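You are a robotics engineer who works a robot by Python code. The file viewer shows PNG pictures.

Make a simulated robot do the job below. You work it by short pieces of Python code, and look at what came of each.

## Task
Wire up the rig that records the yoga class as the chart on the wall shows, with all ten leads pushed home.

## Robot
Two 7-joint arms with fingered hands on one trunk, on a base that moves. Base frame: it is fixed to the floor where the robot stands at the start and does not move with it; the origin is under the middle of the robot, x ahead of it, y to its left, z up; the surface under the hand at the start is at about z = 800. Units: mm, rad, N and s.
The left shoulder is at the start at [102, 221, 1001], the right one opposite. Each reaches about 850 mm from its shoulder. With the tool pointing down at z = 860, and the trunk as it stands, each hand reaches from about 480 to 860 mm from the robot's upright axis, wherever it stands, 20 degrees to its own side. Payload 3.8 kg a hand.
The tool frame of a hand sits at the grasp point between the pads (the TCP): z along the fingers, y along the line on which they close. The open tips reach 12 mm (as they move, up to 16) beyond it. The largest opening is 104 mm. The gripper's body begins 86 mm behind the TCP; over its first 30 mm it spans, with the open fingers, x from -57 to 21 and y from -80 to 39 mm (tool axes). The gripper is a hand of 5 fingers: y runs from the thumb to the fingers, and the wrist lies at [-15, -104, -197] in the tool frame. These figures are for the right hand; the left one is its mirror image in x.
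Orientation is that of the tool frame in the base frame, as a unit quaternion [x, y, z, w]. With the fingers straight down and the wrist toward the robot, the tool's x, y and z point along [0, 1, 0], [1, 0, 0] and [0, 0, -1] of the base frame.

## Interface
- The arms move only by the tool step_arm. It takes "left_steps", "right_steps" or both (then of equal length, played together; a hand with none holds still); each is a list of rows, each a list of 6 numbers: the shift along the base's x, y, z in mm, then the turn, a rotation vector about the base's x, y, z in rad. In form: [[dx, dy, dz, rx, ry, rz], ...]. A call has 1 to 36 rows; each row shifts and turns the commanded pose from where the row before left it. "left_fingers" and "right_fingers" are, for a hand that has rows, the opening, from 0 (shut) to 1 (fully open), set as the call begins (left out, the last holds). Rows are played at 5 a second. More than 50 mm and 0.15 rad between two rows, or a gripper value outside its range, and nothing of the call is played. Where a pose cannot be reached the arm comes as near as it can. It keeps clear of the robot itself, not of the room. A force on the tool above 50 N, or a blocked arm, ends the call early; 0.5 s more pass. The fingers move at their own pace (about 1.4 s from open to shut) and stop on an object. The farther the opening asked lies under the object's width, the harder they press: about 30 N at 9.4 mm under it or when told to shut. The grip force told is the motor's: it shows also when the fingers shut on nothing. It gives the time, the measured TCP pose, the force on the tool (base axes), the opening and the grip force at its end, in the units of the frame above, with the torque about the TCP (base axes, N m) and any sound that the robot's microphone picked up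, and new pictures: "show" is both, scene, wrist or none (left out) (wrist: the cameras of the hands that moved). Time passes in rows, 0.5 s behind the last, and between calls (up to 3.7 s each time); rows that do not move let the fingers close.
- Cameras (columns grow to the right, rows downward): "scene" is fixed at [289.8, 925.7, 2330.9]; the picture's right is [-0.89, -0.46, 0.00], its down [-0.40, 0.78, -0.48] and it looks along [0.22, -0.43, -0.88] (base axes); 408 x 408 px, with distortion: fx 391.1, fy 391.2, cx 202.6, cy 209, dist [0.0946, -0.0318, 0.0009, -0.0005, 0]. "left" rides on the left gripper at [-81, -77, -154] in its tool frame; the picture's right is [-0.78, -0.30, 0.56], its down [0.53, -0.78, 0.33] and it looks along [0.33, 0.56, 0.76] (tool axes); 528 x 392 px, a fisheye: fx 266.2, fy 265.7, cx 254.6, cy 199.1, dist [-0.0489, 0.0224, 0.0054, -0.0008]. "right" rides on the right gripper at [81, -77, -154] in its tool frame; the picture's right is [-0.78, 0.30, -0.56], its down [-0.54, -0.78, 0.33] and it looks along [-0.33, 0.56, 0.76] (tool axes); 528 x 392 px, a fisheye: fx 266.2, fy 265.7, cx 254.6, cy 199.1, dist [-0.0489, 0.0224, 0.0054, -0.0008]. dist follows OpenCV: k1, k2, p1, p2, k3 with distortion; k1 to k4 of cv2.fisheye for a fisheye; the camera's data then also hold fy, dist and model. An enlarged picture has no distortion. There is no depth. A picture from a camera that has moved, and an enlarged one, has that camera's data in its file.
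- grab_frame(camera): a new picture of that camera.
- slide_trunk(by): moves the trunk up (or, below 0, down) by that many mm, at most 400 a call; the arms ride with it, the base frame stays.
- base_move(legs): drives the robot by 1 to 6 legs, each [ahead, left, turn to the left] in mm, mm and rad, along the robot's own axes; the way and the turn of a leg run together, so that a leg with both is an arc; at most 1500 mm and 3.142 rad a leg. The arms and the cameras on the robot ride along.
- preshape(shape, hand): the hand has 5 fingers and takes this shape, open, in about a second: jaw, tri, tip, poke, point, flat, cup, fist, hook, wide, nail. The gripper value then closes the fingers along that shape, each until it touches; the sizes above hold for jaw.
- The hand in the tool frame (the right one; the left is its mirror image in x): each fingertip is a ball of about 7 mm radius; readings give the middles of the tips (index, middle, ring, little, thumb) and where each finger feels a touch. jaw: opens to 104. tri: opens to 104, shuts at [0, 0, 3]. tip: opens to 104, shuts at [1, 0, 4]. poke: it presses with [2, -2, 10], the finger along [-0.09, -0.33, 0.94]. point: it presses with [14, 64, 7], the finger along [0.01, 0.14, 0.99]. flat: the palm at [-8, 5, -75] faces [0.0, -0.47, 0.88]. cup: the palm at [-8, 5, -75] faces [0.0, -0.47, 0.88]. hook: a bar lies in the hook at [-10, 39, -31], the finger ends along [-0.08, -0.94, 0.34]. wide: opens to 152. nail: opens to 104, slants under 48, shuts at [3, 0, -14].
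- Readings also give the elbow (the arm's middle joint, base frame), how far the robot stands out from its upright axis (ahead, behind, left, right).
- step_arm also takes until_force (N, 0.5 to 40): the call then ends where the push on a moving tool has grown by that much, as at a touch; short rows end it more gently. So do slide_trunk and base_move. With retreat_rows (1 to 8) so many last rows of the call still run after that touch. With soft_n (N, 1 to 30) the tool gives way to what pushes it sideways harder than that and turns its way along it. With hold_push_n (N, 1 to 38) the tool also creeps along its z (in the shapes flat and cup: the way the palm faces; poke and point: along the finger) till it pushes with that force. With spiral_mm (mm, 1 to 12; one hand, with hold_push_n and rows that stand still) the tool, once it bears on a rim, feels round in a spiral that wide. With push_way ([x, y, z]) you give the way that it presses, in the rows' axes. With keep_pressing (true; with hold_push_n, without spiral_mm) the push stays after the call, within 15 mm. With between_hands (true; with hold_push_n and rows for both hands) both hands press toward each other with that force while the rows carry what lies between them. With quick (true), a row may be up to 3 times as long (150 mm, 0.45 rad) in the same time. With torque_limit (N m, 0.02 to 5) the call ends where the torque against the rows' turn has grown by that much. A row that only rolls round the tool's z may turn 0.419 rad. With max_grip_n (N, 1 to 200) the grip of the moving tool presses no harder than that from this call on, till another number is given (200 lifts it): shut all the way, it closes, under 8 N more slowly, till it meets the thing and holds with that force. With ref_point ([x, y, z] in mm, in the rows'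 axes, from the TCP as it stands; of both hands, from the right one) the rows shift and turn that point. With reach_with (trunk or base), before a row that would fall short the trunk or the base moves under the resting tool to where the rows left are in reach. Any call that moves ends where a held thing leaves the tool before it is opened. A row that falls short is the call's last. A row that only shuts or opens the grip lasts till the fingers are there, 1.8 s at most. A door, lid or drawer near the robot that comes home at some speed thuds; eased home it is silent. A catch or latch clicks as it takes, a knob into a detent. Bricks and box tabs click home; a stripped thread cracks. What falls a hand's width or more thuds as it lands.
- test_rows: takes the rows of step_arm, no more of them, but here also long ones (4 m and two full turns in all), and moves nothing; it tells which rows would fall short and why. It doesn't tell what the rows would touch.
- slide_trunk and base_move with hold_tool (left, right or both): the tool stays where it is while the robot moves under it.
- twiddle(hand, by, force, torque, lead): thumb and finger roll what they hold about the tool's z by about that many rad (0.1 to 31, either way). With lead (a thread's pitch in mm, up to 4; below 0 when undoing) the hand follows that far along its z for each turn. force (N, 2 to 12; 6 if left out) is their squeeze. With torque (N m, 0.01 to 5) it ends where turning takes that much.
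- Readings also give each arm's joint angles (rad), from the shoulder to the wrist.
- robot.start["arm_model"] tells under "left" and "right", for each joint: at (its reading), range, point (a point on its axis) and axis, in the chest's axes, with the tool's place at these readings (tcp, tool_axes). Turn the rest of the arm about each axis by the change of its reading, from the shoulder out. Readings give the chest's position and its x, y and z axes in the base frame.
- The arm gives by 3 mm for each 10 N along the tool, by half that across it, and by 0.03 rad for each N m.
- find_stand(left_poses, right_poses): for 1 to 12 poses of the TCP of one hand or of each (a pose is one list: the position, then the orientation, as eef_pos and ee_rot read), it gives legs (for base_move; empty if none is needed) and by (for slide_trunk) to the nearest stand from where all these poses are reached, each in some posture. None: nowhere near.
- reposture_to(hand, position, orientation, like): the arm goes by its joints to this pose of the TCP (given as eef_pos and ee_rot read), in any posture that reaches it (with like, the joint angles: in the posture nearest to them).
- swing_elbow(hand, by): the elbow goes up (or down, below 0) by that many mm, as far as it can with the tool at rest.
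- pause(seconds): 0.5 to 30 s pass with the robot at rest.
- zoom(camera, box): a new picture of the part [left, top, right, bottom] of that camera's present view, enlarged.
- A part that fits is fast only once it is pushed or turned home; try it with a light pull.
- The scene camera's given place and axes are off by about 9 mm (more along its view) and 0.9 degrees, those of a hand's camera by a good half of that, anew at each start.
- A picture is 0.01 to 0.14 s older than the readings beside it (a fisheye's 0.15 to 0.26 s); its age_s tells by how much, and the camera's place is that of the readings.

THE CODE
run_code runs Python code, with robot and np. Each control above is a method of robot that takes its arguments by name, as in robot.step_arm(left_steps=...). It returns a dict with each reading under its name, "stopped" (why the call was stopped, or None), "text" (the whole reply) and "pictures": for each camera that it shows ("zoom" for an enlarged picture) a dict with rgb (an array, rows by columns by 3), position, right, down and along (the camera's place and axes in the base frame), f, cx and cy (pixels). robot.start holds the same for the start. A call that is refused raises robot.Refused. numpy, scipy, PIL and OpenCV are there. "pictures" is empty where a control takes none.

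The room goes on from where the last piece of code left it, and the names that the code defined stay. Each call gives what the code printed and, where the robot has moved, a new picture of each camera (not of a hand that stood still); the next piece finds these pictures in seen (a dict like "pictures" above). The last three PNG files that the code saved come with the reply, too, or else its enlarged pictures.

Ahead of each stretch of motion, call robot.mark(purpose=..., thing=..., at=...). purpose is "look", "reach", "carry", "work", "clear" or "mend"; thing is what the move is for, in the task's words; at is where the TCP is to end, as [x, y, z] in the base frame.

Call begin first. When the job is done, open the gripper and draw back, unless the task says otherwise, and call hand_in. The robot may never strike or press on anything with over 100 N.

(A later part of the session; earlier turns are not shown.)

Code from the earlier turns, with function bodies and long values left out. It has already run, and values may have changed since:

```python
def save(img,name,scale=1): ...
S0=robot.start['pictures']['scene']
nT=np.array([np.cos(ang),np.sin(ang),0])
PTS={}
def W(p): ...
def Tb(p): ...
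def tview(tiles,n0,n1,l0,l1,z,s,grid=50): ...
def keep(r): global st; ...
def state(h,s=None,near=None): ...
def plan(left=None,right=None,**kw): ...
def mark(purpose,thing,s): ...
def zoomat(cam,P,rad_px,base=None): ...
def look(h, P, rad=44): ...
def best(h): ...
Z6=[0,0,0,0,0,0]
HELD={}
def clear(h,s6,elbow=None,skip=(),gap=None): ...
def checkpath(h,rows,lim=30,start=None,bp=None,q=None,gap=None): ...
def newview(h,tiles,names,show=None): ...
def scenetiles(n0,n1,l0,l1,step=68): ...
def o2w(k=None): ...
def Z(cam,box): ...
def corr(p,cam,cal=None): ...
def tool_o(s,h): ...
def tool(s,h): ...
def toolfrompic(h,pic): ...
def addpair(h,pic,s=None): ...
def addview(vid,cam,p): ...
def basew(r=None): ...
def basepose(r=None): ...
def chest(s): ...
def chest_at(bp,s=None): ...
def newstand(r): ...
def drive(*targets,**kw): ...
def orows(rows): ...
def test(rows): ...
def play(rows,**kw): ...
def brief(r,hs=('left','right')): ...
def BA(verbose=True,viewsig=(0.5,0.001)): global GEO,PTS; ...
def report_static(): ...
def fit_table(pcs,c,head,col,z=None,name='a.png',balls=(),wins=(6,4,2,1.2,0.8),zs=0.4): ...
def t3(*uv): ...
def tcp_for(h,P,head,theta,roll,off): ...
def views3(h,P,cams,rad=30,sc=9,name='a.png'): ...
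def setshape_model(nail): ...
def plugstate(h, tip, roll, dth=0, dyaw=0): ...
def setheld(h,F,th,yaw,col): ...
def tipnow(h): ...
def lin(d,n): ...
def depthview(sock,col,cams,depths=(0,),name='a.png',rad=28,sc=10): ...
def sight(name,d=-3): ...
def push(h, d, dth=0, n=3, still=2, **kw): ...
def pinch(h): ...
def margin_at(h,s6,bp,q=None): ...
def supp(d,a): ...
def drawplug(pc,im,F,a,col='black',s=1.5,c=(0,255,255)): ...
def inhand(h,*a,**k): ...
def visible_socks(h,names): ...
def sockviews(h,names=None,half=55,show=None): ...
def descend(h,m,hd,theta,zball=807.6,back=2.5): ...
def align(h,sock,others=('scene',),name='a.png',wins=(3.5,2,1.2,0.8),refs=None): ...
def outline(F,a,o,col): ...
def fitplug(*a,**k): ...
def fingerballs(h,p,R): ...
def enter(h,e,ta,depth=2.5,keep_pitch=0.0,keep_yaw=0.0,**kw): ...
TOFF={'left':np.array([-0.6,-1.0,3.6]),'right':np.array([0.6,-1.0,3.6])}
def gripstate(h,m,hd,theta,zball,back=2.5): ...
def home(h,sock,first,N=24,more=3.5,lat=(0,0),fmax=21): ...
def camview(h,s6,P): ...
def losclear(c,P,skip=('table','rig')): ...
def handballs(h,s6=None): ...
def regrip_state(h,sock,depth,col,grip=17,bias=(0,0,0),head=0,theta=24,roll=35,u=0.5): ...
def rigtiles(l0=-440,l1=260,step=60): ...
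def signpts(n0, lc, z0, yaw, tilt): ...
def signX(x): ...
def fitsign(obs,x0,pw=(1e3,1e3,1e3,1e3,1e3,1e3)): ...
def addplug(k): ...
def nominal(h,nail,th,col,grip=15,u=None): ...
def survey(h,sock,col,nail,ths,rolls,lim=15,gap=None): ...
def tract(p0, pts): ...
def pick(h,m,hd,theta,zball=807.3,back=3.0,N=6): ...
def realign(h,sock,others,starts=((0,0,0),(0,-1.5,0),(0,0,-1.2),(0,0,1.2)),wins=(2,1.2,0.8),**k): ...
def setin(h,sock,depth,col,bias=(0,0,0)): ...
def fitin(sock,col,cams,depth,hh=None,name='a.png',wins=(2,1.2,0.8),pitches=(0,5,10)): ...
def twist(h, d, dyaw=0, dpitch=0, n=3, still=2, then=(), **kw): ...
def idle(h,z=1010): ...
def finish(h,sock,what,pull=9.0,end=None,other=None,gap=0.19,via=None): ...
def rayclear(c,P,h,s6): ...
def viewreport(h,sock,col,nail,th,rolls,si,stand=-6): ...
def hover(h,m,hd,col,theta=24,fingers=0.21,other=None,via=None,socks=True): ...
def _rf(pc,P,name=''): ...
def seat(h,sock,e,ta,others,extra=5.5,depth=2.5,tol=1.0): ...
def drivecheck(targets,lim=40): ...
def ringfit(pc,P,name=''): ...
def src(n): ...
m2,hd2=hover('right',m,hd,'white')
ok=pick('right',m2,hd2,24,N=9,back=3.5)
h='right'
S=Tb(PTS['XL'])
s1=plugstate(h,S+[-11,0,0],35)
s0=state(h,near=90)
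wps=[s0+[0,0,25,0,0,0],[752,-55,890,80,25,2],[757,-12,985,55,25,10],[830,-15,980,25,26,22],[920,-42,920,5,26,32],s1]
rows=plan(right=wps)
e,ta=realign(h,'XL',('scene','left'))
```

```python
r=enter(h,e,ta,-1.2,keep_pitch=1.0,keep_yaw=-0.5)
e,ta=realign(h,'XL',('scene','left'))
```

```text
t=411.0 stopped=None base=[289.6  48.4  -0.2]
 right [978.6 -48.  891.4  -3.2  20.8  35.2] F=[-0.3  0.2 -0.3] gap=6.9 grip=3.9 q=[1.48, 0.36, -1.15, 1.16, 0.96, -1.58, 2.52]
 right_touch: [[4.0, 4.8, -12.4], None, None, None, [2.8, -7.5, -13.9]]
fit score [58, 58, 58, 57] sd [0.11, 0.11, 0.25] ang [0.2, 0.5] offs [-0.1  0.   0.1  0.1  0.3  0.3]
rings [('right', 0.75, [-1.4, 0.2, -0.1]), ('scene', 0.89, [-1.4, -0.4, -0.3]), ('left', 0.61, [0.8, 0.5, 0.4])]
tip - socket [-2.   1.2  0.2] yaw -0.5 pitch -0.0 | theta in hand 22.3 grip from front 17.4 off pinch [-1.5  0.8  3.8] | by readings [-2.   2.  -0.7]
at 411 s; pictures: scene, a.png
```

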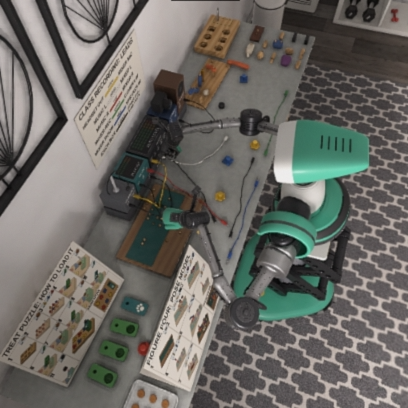

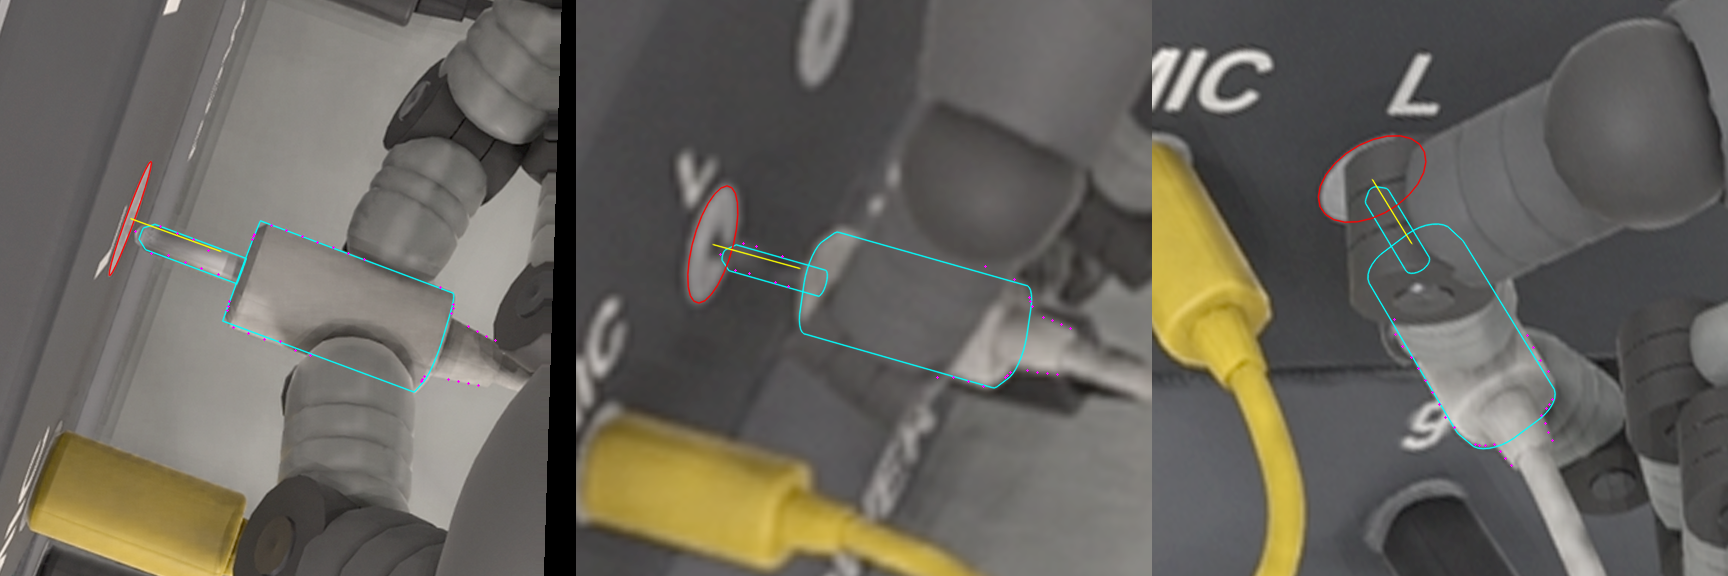

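```python
r=play({'right_steps':lin([0.5,-0.9,-0.1],1)+lin([4.2,0,0],2)+[Z6]*2})
e,ta=realign(h,'XL',('scene','left'))
```

```text
t=412.1 stopped=None base=[289.6  48.4  -0.2]
 right [983.2 -48.2 891.9  -3.1  20.9  35.2] F=[-1.5 -0.2  0. ] gap=7.4 grip=4.3 q=[1.48, 0.35, -1.15, 1.13, 0.96, -1.57, 2.51]
 right_touch: [[2.8, 4.9, -14.2], None, None, None, [2.7, -8.6, -14.1]]
fit score [60, 56, 56, 56] sd [0.11, 0.11, 0.25] ang [0.2, 0.4] offs [ 0.   0.  -0.3 -0.   0.2  0.1]
rings [('right', 0.7, [-0.1, 1.0, 0.2]), ('scene', 0.88, [-1.4, -0.5, -0.3]), ('left', 0.61, [0.8, 0.5, 0.4])]
tip - socket [ 1.4  0.1 -0.4] yaw -0.9 pitch -0.9 | theta in hand 22.9 grip from front 17.0 off pinch [-1.3  0.4  3.2] | by readings [1.7 1.5 0.4]
at 412 s; pictures: scene, right, a.png
```

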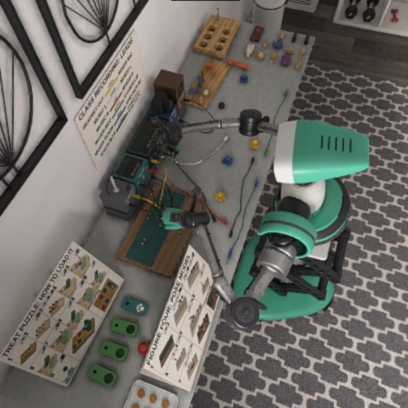

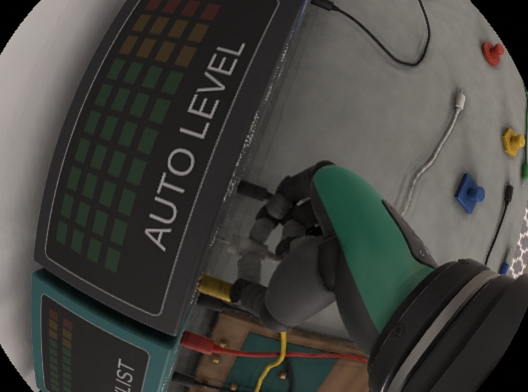

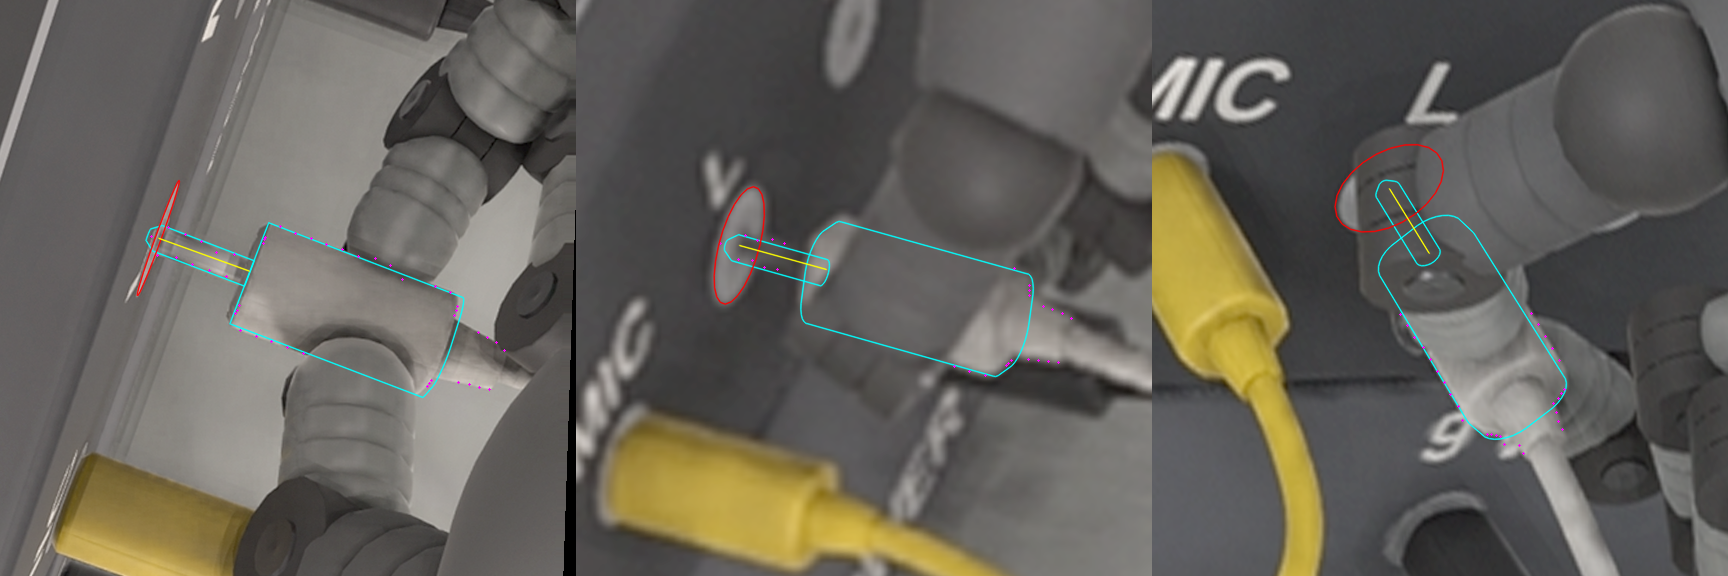

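```python
snap=home(h,'XL',13.4-e[0]+5.5,N=24,lat=(-0.3,0))
views3(h,PTS['XL']-10*nT,('right','scene','left'))
```

```text
t=414.0 stopped=None base=[289.5  48.4  -0.2]
 right [996.6 -48.9 891.1  -3.1  20.9  35.2] F=[-14.8   0.9  -0.8] gap=6.8 grip=23.7 q=[1.51, 0.3, -1.14, 1.02, 0.95, -1.55, 2.46]
 right_touch: [[3.3, 5.1, -12.1], None, None, None, [2.5, -6.8, -13.4]]
 heard: snap
pinch-S [-16.2  -1.2   2.4] snap True
at 414 s; pictures: scene, right, a.png
```

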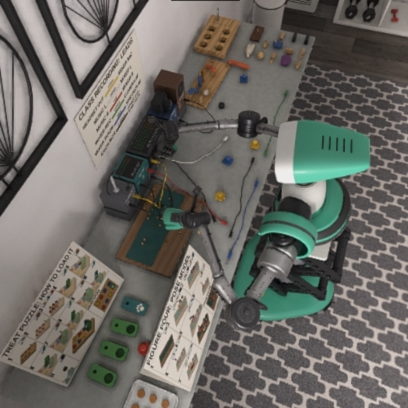

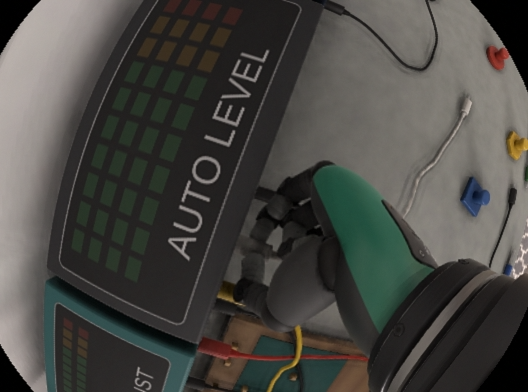

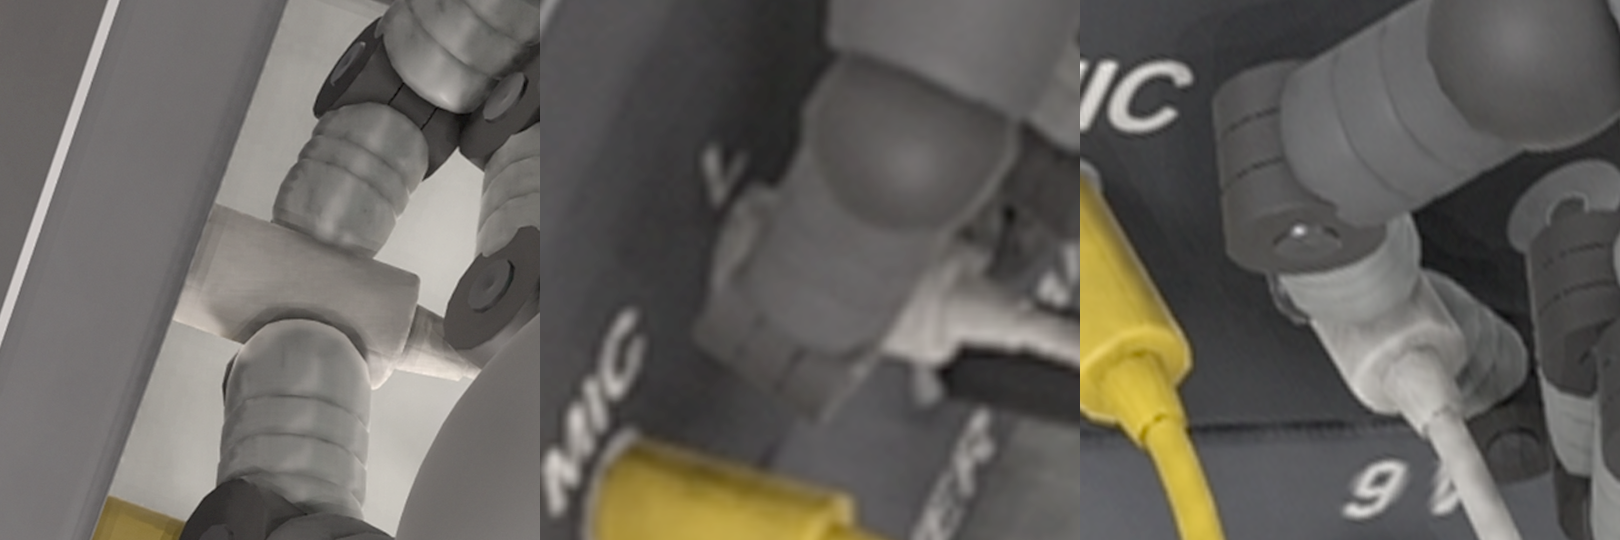

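```python
addplug('XL')
survey('left','ML','white',True,[15,24],[-35,-20,0,20,35,50,65,80],lim=12)
survey('right','ML','white',True,[24],[-35,0,20,35,50,65,80],lim=12)
survey('left','ML','white',False,[24,30,36],[-10,0,5,10,20],lim=12)
tiles=scenetiles(600,1030,-500,200)
im=tview(tiles,600,1030,-500,200,803,1.8)
save(im,'a.png')
```

```text
left ML nail 15 -35 {'rig': (5.6, 'iDIP'), 'pMR': (-8.8, 't'), 'pMIC': (11.3, 'tb')}
left ML nail 15 -20 {'rig': (5.6, 'iDIP'), 'pM5': (6.7, 'iDIP'), 'pMR': (-11.1, 't')}
left ML nail 15 0 {'rig': (5.6, 'iDIP'), 'pM5': (-1.6, 'mPIP'), 'pMR': (-8.3, 'tIP')}
left ML nail 15 20 {'rig': (5.6, 'iDIP'), 'pM5': (-8.1, 'mPIP'), 'pMR': (2.8, 'tIP')}
left ML nail 15 35 {'rig': (5.6, 'iDIP'), 'pM5': (-6.7, 'iPIP')}
left ML nail 15 50 {'rig': (5.6, 'iDIP'), 'headset': (-25.2, 'cam'), 'pM5': (-9.4, 'm')}
left ML nail 15 65 {'rig': (5.6, 'iDIP'), 'headset': (-43.7, 'cam'), 'pM5': (-5.7, 'i'), 'pHOUT': (3.7, 'palm')}
left ML nail 15 80 {'rig': (5.6, 'iDIP'), 'headset': (-43.7, 'cam'), 'pM5': (6.2, 'i'), 'pHOUT': (-7.1, 'palm')}
left ML nail 24 -35 {'rig': (6.4, 'iDIP'), 'pMR': (-7.8, 't'), 'pMIC': (10.9, 'tb')}
left ML nail 24 -20 {'rig': (6.4, 'iDIP'), 'pM5': (6.8, 'iDIP'), 'pMR': (-11.5, 't')}
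left ML nail 24 0 {'rig': (6.4, 'iDIP'), 'pM5': (-3.9, 'mPIP'), 'pMR': (-8.3, 'tIP')}
left ML nail 24 20 {'rig': (6.4, 'iDIP'), 'pM5': (-7.1, 'mPIP'), 'pMR': (2.5, 'tIP')}
left ML nail 24 35 {'rig': (6.4, 'iDIP'), 'pM5': (-7.3, 'iPIP'), 'pMR': (11.6, 'tIP')}
left ML nail 24 50 {'rig': (6.4, 'iDIP'), 'headset': (-17.9, 'cam'), 'pM5': (-8.5, 'i')}
left ML nail 24 65 {'rig': (6.4, 'iDIP'), 'headset': (-17.9, 'cam'), 'pM5': (-5.5, 'i'), 'pHOUT': (7.8, 'palm')}
left ML nail 24 80 {'rig': (6.4, 'iDIP'), 'headset': (-17.9, 'cam'), 'pM5': (6.5, 'i'), 'pHOUT': (0.4, 'palm')}
right ML nail 24 -35 {'rig': (6.4, 'iDIP'), 'headset': (-17.9, 'cam'), 'pM5': (-7.9, 't')}
right ML nail 24 0 {'rig': (6.4, 'iDIP'), 'headset': (-17.9, 'cam'), 'pM5': (-8.6, 'tIP'), 'pMR': (-3.7, 'mPIP')}
right ML nail 24 20 {'rig': (6.4, 'iDIP'), 'pM5': (2.4, 'tIP'), 'pMR': (-6.8, 'mPIP')}
right ML nail 24 35 {'rig': (6.4, 'iDIP'), 'pM5': (11.5, 'tIP'), 'pMR': (-7.6, 'iPIP')}
right ML nail 24 50 {'rig': (6.4, 'iDIP'), 'pMR': (-8.8, 'i')}
right ML nail 24 65 {'rig': (6.4, 'iDIP'), 'pMR': (-5.5, 'i'), 'pMIC': (5.0, 'palm')}
right ML nail 24 80 {'rig': (6.4, 'iDIP'), 'pMR': (6.5, 'iMCP'), 'pMIC': (-3.0, 'palm')}
left ML tip 24 -10 {'rig': (8.4, 'ttip'), 'pMR': (2.7, 'tIP')}
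left ML tip 24 0 {'rig': (8.4, 'ttip'), 'pM5': (10.3, 'iDIP'), 'pMR': (8.2, 'tIP')}
left ML tip 24 5 {'rig': (8.4, 'ttip'), 'pM5': (8.1, 'iDIP'), 'pMR': (11.0, 'tIP')}
left ML tip 24 10 {'rig': (8.4, 'ttip'), 'pM5': (6.0, 'iDIP')}
left ML tip 24 20 {'rig': (8.4, 'ttip'), 'pM5': (0.2, 'mPIP')}
left ML tip 30 -10 {'rig': (8.5, 'tip'), 'pMR': (2.2, 'tIP')}
left ML tip 30 0 {'rig': (8.5, 'tip'), 'pM5': (9.9, 'iDIP'), 'pMR': (7.5, 'tIP')}
left ML tip 30 5 {'rig': (8.5, 'tip'), 'pM5': (7.7, 'mPIP'), 'pMR': (10.3, 'tIP')}
left ML tip 30 10 {'rig': (8.5, 'tip'), 'pM5': (4.6, 'mPIP')}
left ML tip 30 20 {'rig': (8.5, 'ttip'), 'pM5': (-1.4, 'mPIP')}
left ML tip 36 -10 {'rig': (8.4, 'tip'), 'pMR': (1.6, 'tIP')}
left ML tip 36 0 {'rig': (8.4, 'tip'), 'pM5': (8.8, 'mPIP'), 'pMR': (6.8, 'tIP')}
left ML tip 36 5 {'rig': (8.4, 'tip'), 'pM5': (5.8, 'mPIP'), 'pMR': (9.4, 'tIP')}
left ML tip 36 10 {'rig': (8.4, 'tip'), 'pM5': (2.9, 'mPIP')}
left ML tip 36 20 {'rig': (8.4, 'tip'), 'pM5': (-2.1, 'mPIP')}
at 414 s; pictures: a.png
```

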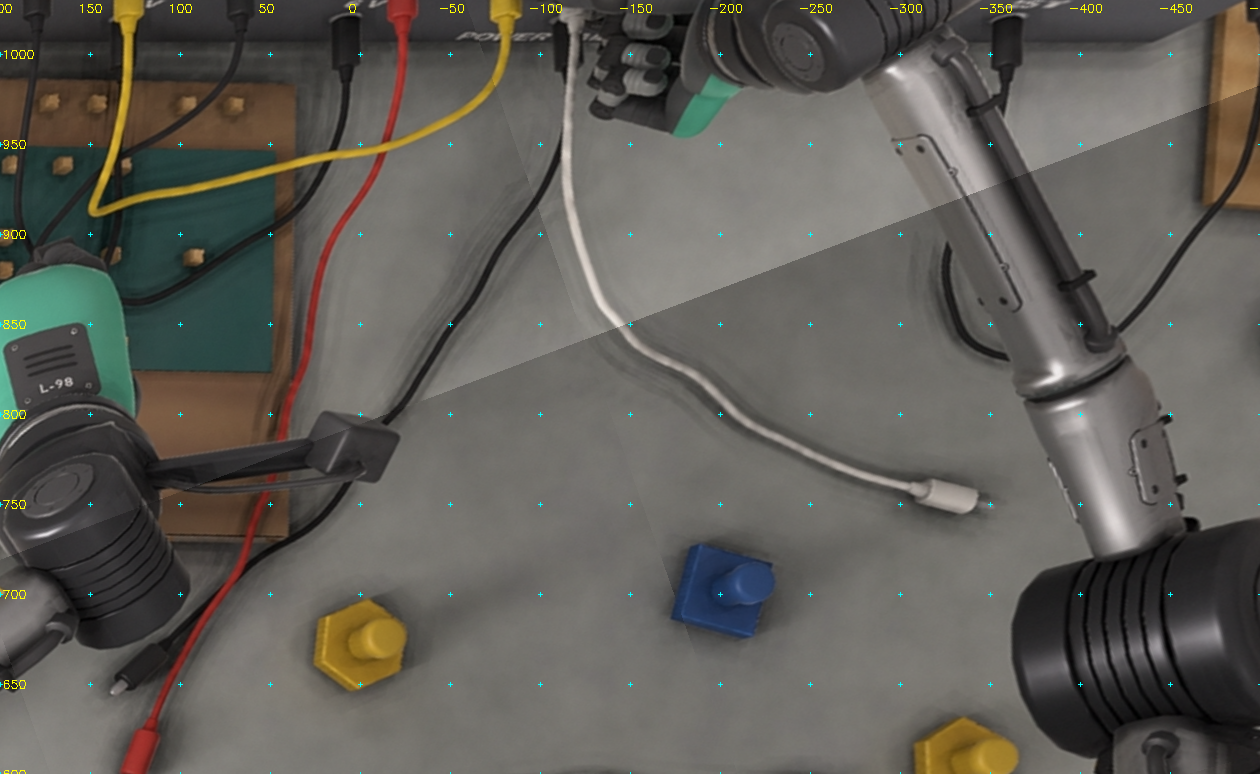

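```python
pc=corr(zoomat('scene',W([753,-328,806]),30,S0),'scene')
mw,hdw=fit_table([pc],(753,-326),-105,'white')
setshape_model(False)
th=35
sp_=tcp_for('left',[mw[0],mw[1],808],hdw,th,0,TOFF['left'])
H0=HELD.get('left'); HELD['left']=nominal('left',False,th,'white')
si_=plugstate('left',Tb(PTS['ML'])+[13.4,0,0],3); HELD['left']=H0
print(sp_,si_,{k:v for k,v in clear('left',sp_,gap=25).items() if v[0]<30})
for bl in (48,0,-50,-100,-150,-200,-250):
    bp=np.array([290,bl,0.]); print(bl,margin_at('left',sp_,bp),margin_at('left',si_,bp))
```

```text
fit score [36] sd [0.18, 0.33, 0.45] ang [0.5, 0.9] offs [ 0. -0.]
plug centre [ 753.8 -322.7  806.3] heading -104.4 pitch 0.2
[ 755.4 -320.5  810.6 -104.4   35.     0. ] [991.3  78.4 907.8   0.   35.    3. ] {'table': (0.3, 'tip')}
48 (0.04, [1.36, -0.36, -1.59, 0.99, 0.65, -0.75, 1.6], [596.0, 141.0, 1006.0]) (0.3, [1.68, -0.06, -1.59, 0.85, 0.73, -1.7, 2.68], [643.0, 224.0, 1086.0])
0 (0.24, [1.35, -0.16, -1.58, 1.25, 0.61, -0.81, 1.64], [615.0, 147.0, 997.0]) (0.29, [1.67, 0.12, -1.57, 1.04, 0.71, -1.72, 2.69], [647.0, 228.0, 1085.0])
-50 (0.42, [1.33, 0.02, -1.56, 1.46, 0.58, -0.84, 1.65], [621.0, 149.0, 988.0]) (0.3, [1.67, 0.27, -1.57, 1.18, 0.7, -1.71, 2.67], [643.0, 224.0, 1084.0])
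-100 (0.59, [1.31, 0.19, -1.53, 1.64, 0.58, -0.85, 1.62], [619.0, 149.0, 983.0]) (0.33, [1.66, 0.42, -1.56, 1.29, 0.7, -1.68, 2.64], [633.0, 214.0, 1084.0])
-150 (0.74, [1.42, 0.35, -1.65, 1.78, 0.61, -0.77, 1.72], [623.0, 146.0, 1014.0]) (0.37, [1.66, 0.54, -1.55, 1.35, 0.69, -1.63, 2.6], [619.0, 200.0, 1084.0])
-200 (0.62, [1.67, 0.47, -1.91, 1.89, 0.59, -0.62, 1.94], [626.0, 131.0, 1076.0]) (0.43, [1.66, 0.66, -1.55, 1.39, 0.69, -1.57, 2.55], [603.0, 179.0, 1085.0])
-250 (0.53, [1.66, 0.64, -1.91, 1.98, 0.61, -0.57, 1.84], [604.0, 126.0, 1076.0]) (0.5, [1.65, 0.76, -1.54, 1.4, 0.69, -1.51, 2.49], [586.0, 154.0, 1086.0])
at 414 s; pictures: a.png
```

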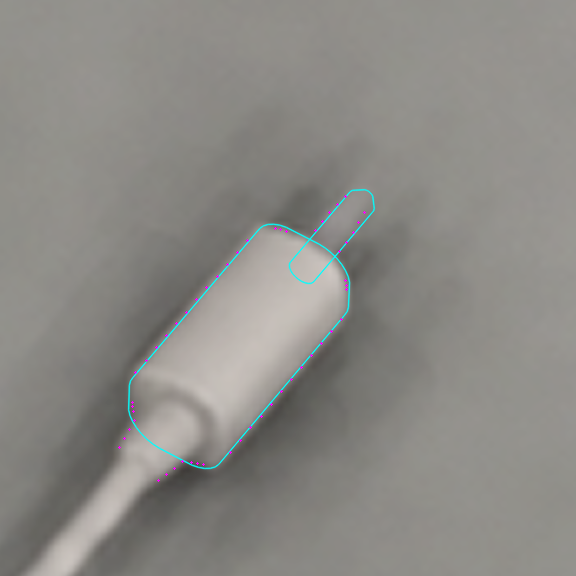

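```python
x=finish('right','XL','white plug in mixer L',pull=8.5,gap=0.17,end=[770,-365,1010,78,24,0],via=[[850,-200,990,35,24,15]])
print(x is None)
views3('right',PTS['XL']-10*nT,('scene','left'))
```

```text
t=415.1 stopped=None base=[289.8  48.5  -0.2]
 right [994.6 -46.1 890.5  -3.   21.   35.2] F=[3.3 2.5 0.9] gap=6.1 grip=24.5 q=[1.5, 0.32, -1.14, 1.06, 0.95, -1.56, 2.47]
 right_touch: [[2.7, 5.0, -12.1], None, None, None, [4.7, -8.3, -12.6]]
right rows 15 joint margin 0.23 {'rig': (8.1, 'tIP', 1), 'pMIC': (8.2, 'ttip', 1), 'pXL': (-4.2, 'mDIP', 1)}
test [15] ['every row is in reach']
t=419.8 stopped=None base=[289.6  48.4  -0.2]
 right [ 766.9 -369.2 1010.8   77.9   23.5   -0.3] F=[ 0.2 -0.  -0.8] gap=18.5 grip=0.2 q=[1.43, 1.79, -1.1, 1.93, 1.79, -0.95, 0.48]
True
at 420 s; pictures: scene, right, a.png
```

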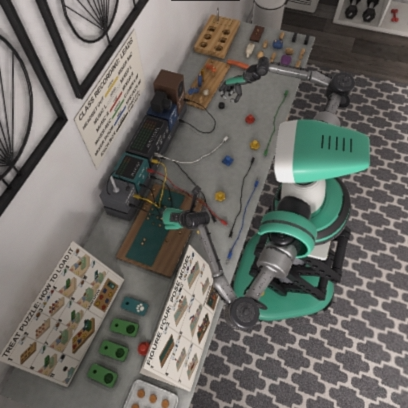

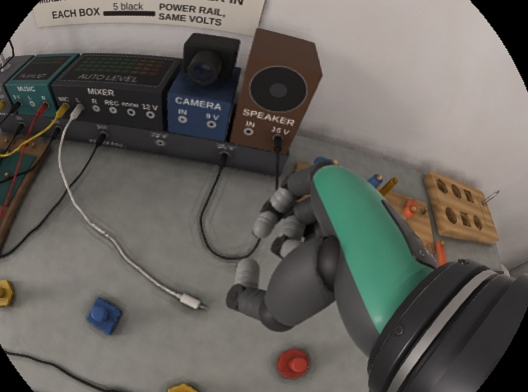

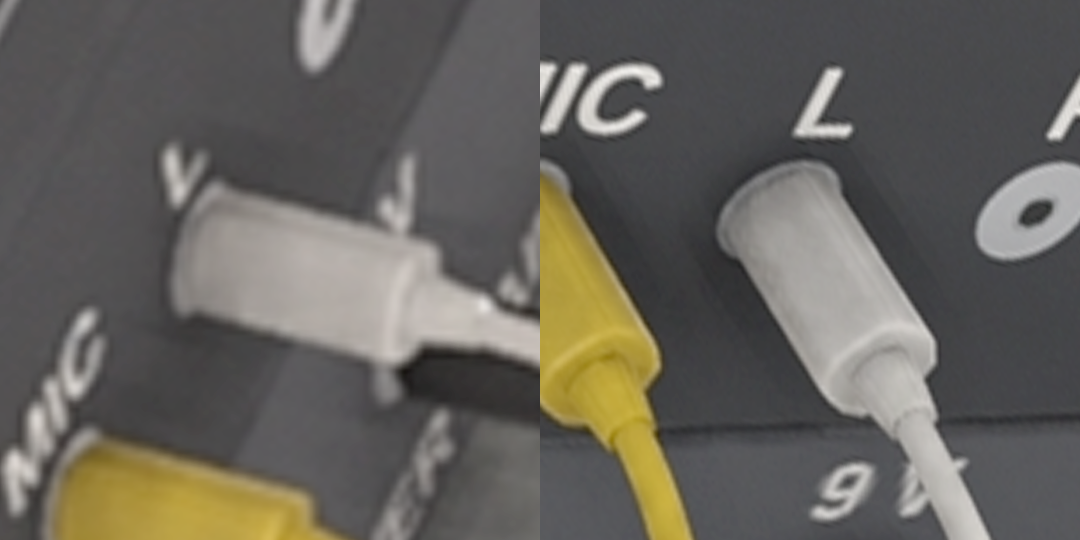

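```python
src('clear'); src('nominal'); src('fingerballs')
H0=HELD.get('left'); setshape_model(True); S=Tb(PTS['ML'])
for grip in (17,20):
  for th in (10,24):
    HELD['left']=nominal('left',True,th,'white',grip=grip)
    for ro in (0,5,10,15,20,25):
        s2=plugstate('left',S+[4,0,0],ro); print(grip,th,ro,{k:v for k,v in clear('left',s2).items() if v[0]<12})
HELD['left']=H0
```

```text
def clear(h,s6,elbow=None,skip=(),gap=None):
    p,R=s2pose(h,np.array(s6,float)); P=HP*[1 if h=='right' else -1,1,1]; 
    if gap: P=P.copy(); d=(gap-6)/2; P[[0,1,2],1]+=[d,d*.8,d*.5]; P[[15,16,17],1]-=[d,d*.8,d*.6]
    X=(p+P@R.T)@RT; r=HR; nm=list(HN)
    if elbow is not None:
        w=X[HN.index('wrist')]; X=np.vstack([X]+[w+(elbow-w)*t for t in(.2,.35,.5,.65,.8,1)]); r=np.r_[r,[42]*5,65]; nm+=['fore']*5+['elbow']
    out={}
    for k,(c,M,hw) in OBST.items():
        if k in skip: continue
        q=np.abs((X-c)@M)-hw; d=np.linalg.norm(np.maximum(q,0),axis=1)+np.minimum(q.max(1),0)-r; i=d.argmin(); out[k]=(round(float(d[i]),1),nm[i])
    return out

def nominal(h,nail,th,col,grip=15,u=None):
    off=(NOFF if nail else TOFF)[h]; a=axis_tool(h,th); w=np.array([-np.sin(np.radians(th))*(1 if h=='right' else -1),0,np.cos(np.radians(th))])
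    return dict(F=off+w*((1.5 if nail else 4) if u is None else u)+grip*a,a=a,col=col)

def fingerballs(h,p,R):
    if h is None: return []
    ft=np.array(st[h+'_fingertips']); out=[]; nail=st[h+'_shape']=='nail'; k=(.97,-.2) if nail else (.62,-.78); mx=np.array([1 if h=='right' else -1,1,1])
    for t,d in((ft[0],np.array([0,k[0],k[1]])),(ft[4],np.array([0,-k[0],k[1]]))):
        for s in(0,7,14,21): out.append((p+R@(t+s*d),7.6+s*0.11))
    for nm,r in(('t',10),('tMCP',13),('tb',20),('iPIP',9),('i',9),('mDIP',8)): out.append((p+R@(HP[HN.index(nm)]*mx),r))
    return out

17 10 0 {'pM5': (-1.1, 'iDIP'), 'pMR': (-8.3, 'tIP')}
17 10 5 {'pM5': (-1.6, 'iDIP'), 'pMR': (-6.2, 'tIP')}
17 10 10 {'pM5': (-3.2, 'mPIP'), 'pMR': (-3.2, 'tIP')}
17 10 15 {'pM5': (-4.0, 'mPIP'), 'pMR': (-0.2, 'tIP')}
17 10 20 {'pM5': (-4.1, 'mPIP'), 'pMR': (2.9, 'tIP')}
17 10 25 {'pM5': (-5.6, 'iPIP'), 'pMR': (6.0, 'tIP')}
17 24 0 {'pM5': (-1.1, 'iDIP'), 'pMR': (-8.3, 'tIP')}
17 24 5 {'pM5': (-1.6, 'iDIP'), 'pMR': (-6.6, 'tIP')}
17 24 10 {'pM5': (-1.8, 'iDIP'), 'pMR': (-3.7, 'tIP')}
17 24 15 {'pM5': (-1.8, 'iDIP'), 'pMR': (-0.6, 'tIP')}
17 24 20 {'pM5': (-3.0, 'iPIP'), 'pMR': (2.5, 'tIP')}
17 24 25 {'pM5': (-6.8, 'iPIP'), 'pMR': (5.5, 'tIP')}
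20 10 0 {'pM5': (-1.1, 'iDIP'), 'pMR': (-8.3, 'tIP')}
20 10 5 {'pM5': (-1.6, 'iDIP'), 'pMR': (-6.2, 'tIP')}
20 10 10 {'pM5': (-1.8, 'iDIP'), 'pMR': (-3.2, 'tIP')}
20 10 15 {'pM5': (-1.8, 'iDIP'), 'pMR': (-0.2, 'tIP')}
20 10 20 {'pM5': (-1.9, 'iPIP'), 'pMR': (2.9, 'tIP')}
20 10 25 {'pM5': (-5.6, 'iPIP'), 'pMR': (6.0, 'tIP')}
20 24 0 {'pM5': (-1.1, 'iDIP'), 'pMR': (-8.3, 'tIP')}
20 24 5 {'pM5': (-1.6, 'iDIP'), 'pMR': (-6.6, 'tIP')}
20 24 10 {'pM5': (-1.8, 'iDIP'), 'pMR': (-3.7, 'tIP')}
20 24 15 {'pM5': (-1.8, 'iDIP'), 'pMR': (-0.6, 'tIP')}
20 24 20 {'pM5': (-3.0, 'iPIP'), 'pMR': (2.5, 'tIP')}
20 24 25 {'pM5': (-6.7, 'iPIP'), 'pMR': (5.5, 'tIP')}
at 420 s; pictures: none, as the robot has not moved
```

```python
print(drivecheck([(290,-60)]))
mark('reach','white lead, second plug',sp_)
r=drive((290,-60))
r=keep(robot.preshape(shape='tip',hand='left')); brief(r)
pc=corr(zoomat('scene',W(mw),30,S0),'scene'); pr=corr(look('right',W(mw),40),'right')
mw,hdw=fit_table([pc,pr],mw[:2],hdw,'white')
```

```text
drive clearances {}
60.0
t=421.5 stopped=None base=[289.  -59.3  -0.6]
 left [ 769.5  151.4 1012.4  -78.    23.9    0. ] F=[ 0.2 -1.   0.4] gap=17.1 grip=0.1 q=[1.4, 1.44, -0.96, 2.31, 1.29, -1.17, 1.27]
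 right [ 766.4 -479.1 1008.9   77.8   23.5   -0.2] F=[-0.1  0.1  0.4] gap=18.5 grip=0.1 q=[1.43, 1.79, -1.1, 1.93, 1.79, -0.95, 0.49]
t=422.4 stopped=None base=[288.9 -58.8  -0.6]
 left [ 769.5  152.6 1019.2  -78.    23.9    0. ] F=[ 0.3  0.9 -0.2] gap=91.7 grip=0.1 q=[1.41, 1.44, -0.95, 2.31, 1.3, -1.18, 1.27]
 right [ 767.1 -479.  1013.5   77.8   23.5   -0.2] F=[-0.4 -0.5  0.1] gap=18.5 grip=0.0 q=[1.43, 1.78, -1.09, 1.93, 1.79, -0.96, 0.49]
fit score [72] sd [0.14, 0.28, 0.37] ang [0.2, 0.6] offs [ 0.   0.   0.7 -1.6]
plug centre [ 753.9 -322.5  806.4] heading -105.4 pitch 0.2
at 423 s; pictures: scene, right, left, a.png
```

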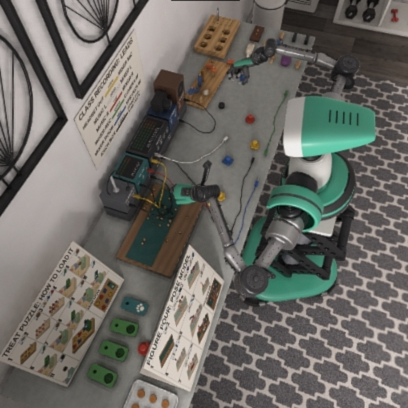

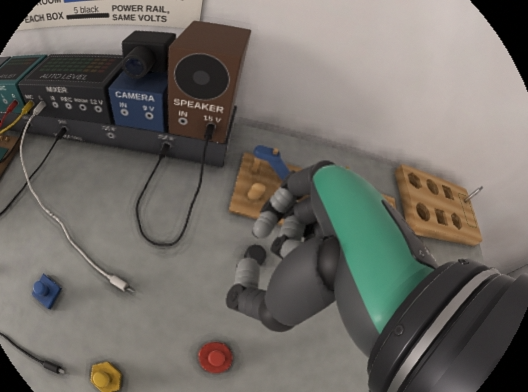

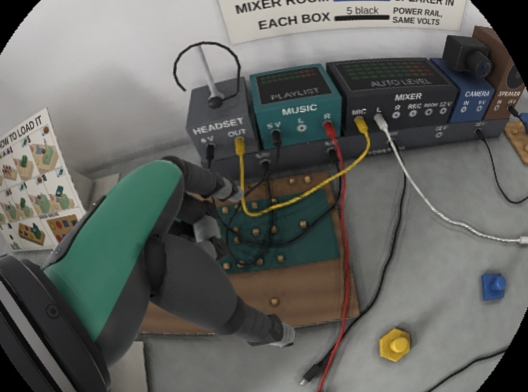

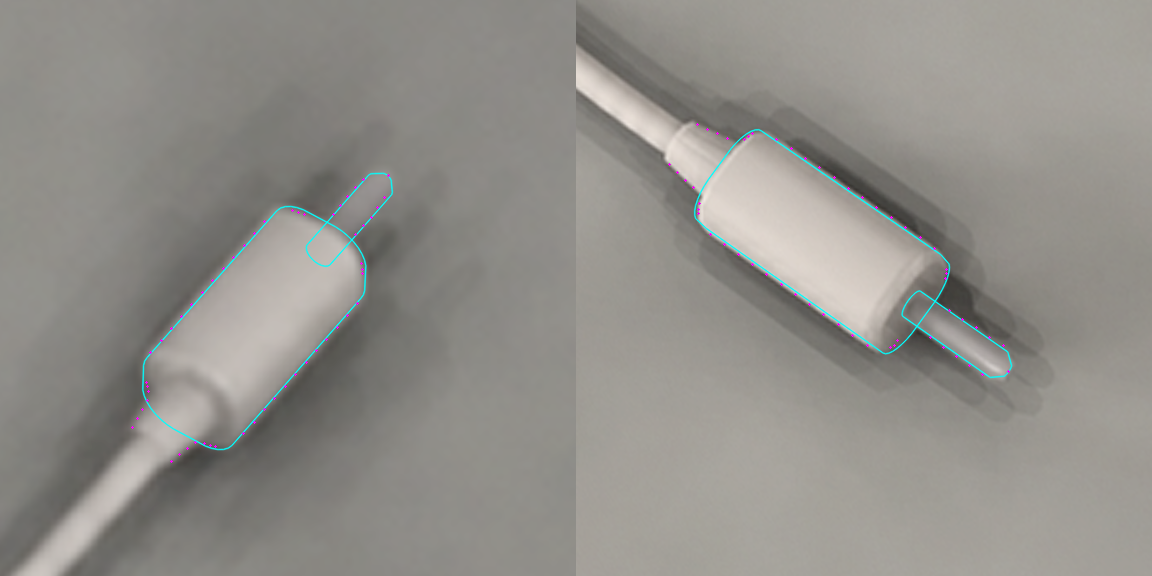

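```python
h='left'; setshape_model(False)
s=gripstate(h,mw,hdw,35,838)
m2,hd2=hover(h,mw,hdw,'white',theta=35,fingers=0.23,via=[[765,-150,975,-92,30,0],s+[0,12,50,0,0,0]])
print(m2,hd2)
```

```text
left rows 16 joint margin 0.19 {'sign': (9.3, 'elbow', 6)}
test [16] ['every row is in reach']
t=428.4 stopped=None base=[288.9 -58.8  -0.6]
 left [ 756.1 -316.9  839.6 -105.3   35.2    0.1] F=[ 0.6 -0.7 -0.1] gap=21.3 grip=0.0 q=[1.28, 0.07, -1.46, 1.54, 0.6, -0.9, 1.55]
L33 {'ROOM': [1.0, -0.7], 'X12': [1.3, -0.7], 'CIN': [1.2, -0.7], 'C9': [1.5, -0.6], 'SIN': [1.7, -0.5], 'P12': [1.2, -0.3]}
R34 {'XR': [-0.4, -0.1], 'REC': [-0.2, -0.3], 'ROOM': [-0.2, -0.4], 'X12': [-0.0, -0.4], 'CIN': [-0.1, -0.5], 'C9': [-0.0, -0.6], 'SIN': [-0.1, -0.7], 'P12': [0.0, -0.5]}
GEO [ 133.3 1165.5 1008.8  901.1  835.2] cost 164.8 stands [[1.2, 1.4, -1.8], [0.6, 0.4, -1.2]] +- [1.3 2.  2.6] last views {'L33': [0.7, -0.3, -0.6, 0.1, 0.1, 0.9], 'R34': [-0.4, -0.5, 0.0, 0.9, 0.0, -0.7]}
fit score [38] sd [0.17, 0.12, 0.43] ang [0.4, 0.9] offs [ 0. -0.]
plug centre [ 755.9 -321.5  806.5] heading -105.7 pitch 0.3
[ 755.9 -321.5  806.5] -105.67489903416225
at 428 s; pictures: scene, left, a.png
```

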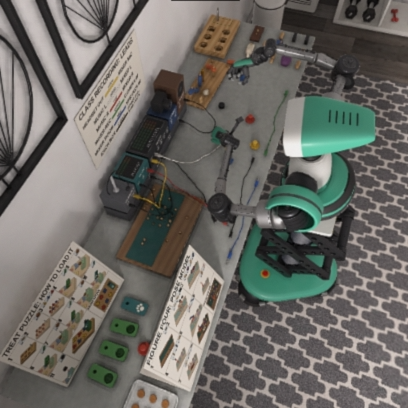

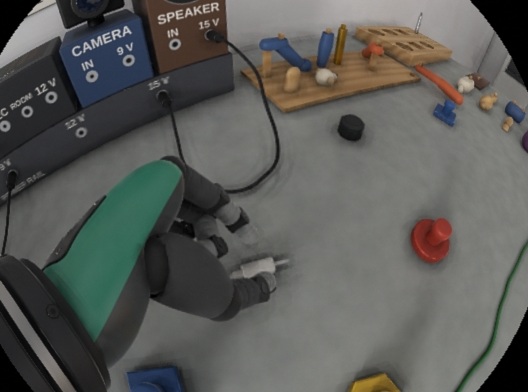

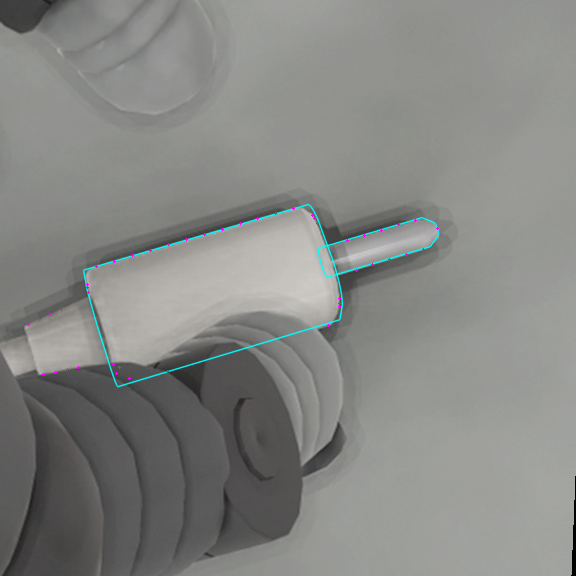

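```python
ok=pick(h,m2,hd2,35,N=7,back=3.0); print(ok)
if ok: _=inhand(h,'white',('scene','right'))
```

```text
t=430.3 stopped=None base=[288.3 -59.9  -0.5]
 left [ 758.8 -315.1  812.8 -105.6   34.9   -0.2] F=[-0.1  0.8  5.8] gap=25.1 grip=0.0 q=[1.24, 0.07, -1.48, 1.49, 0.57, -0.84, 1.52]
 left_touch: [[4.6, 18.7, 10.8], None, None, None, [5.5, -22.0, 11.1]]
pinch [ 756.7 -317.2  810. ] want [ 755.9 -321.5  806.5]
t=431.4 stopped=None base=[288.3 -59.9  -0.5]
 left [ 758.1 -317.3  812.4 -105.7   35.     0. ] F=[-0.2  0.9  5.9] gap=21.6 grip=0.0 q=[1.24, 0.07, -1.47, 1.49, 0.58, -0.85, 1.52]
 left_touch: [None, None, None, None, [4.1, -20.4, 11.5]]
t=432.2 stopped=None base=[288.3 -59.9  -0.5]
 left [ 758.4 -317.5  812.5 -105.7   34.9    0.1] F=[ 0.5 -0.4  3.7] gap=22.2 grip=0.1 q=[1.25, 0.07, -1.47, 1.49, 0.58, -0.85, 1.52]
 left_touch: [None, None, None, None, [6.1, -21.7, 11.8]]
t=433.9 stopped=None base=[288.3 -59.9  -0.5]
 left [ 760.1 -316.   812.7 -105.7   34.9    0.1] F=[-0.6  0.5  3. ] gap=6.6 grip=6.6 q=[1.24, 0.07, -1.48, 1.49, 0.58, -0.85, 1.52]
 left_touch: [[-1.3, 4.6, 5.1], None, None, None, [0.6, -10.1, 6.3]]
tips [-1.3, 8.6, 4.5] [-1.0, -13.0, 3.3] pinch [ 757.1 -318.5  810.2]
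True
fit score [67, 67, 67, 67] sd [0.24, 0.18, 0.66] ang [0.2, 0.7] offs [-0.   0.   0.   0.   2.2  0.6]
t 433.9 front in tool [-13.9  -2.9  13.3] theta 35.2 yaw -0.6 grip from front 15.9 axis off pinch [ 0.2 -0.5  0.3] tip [ 747.2 -346.9  809. ] axis [-0.281, -0.96, -0.006]
at 434 s; pictures: scene, left, a.png
```

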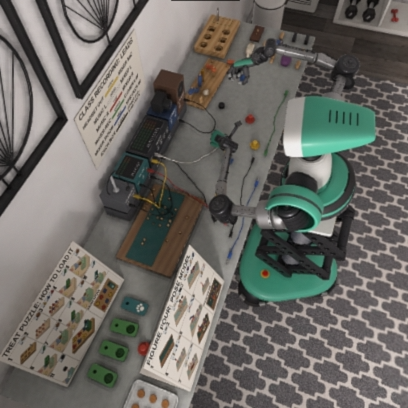

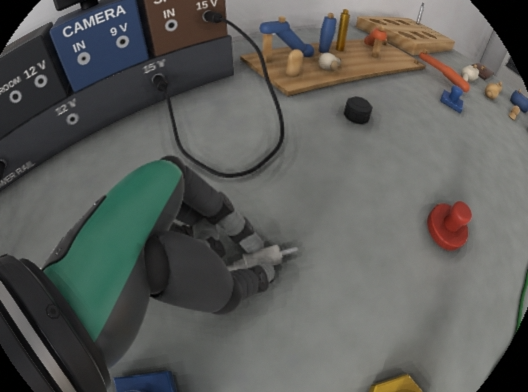

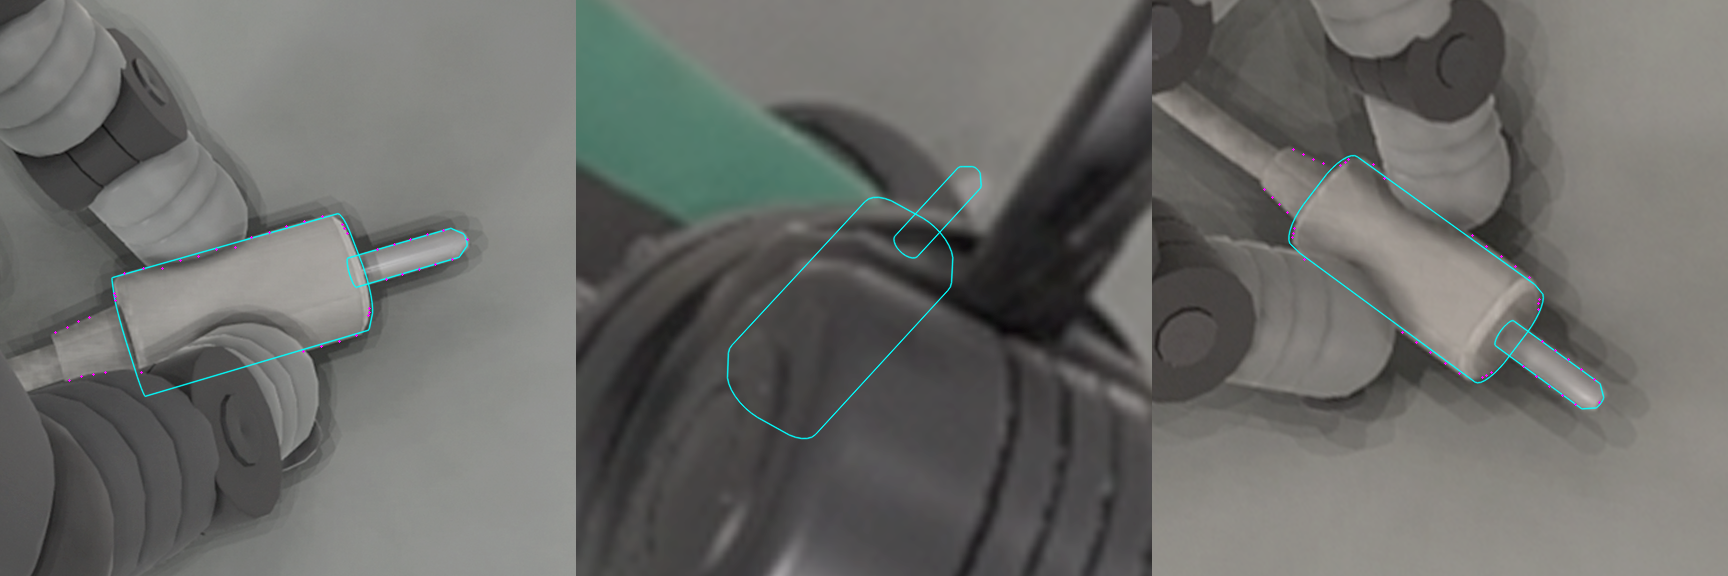

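```python
S=Tb(PTS['ML']); setshape_model(False)
s1=plugstate(h,S+[-11,0,0],3); print(s1)
s0=state(h,near=-100)
wps=[s0+[0,0,25,0,0,0],[770,-285,900,-98,35,0],[810,-190,985,-72,35,0],[865,-55,1005,-36,35,1],[905,45,985,-8,35,2],[940,76,935,0,35,3],s1]
rows=plan(left=wps,v=36); rows['left_steps']+=[Z6]*2
checkpath(h,rows['left_steps'],lim=40)
print(test(rows))
```

```text
[965.3  79.9 903.9   0.6  35.2   3. ]
left rows 22 joint margin -1.00 {'table': (13.9, 'tip', 1), 'rig': (34.3, 'ttip', 20), 'pM5': (9.7, 'iDIP', 20), 'pMR': (12.3, 'tIP', 20)}
test [22] ['every row is in reach']
True
at 434 s; pictures: scene
```

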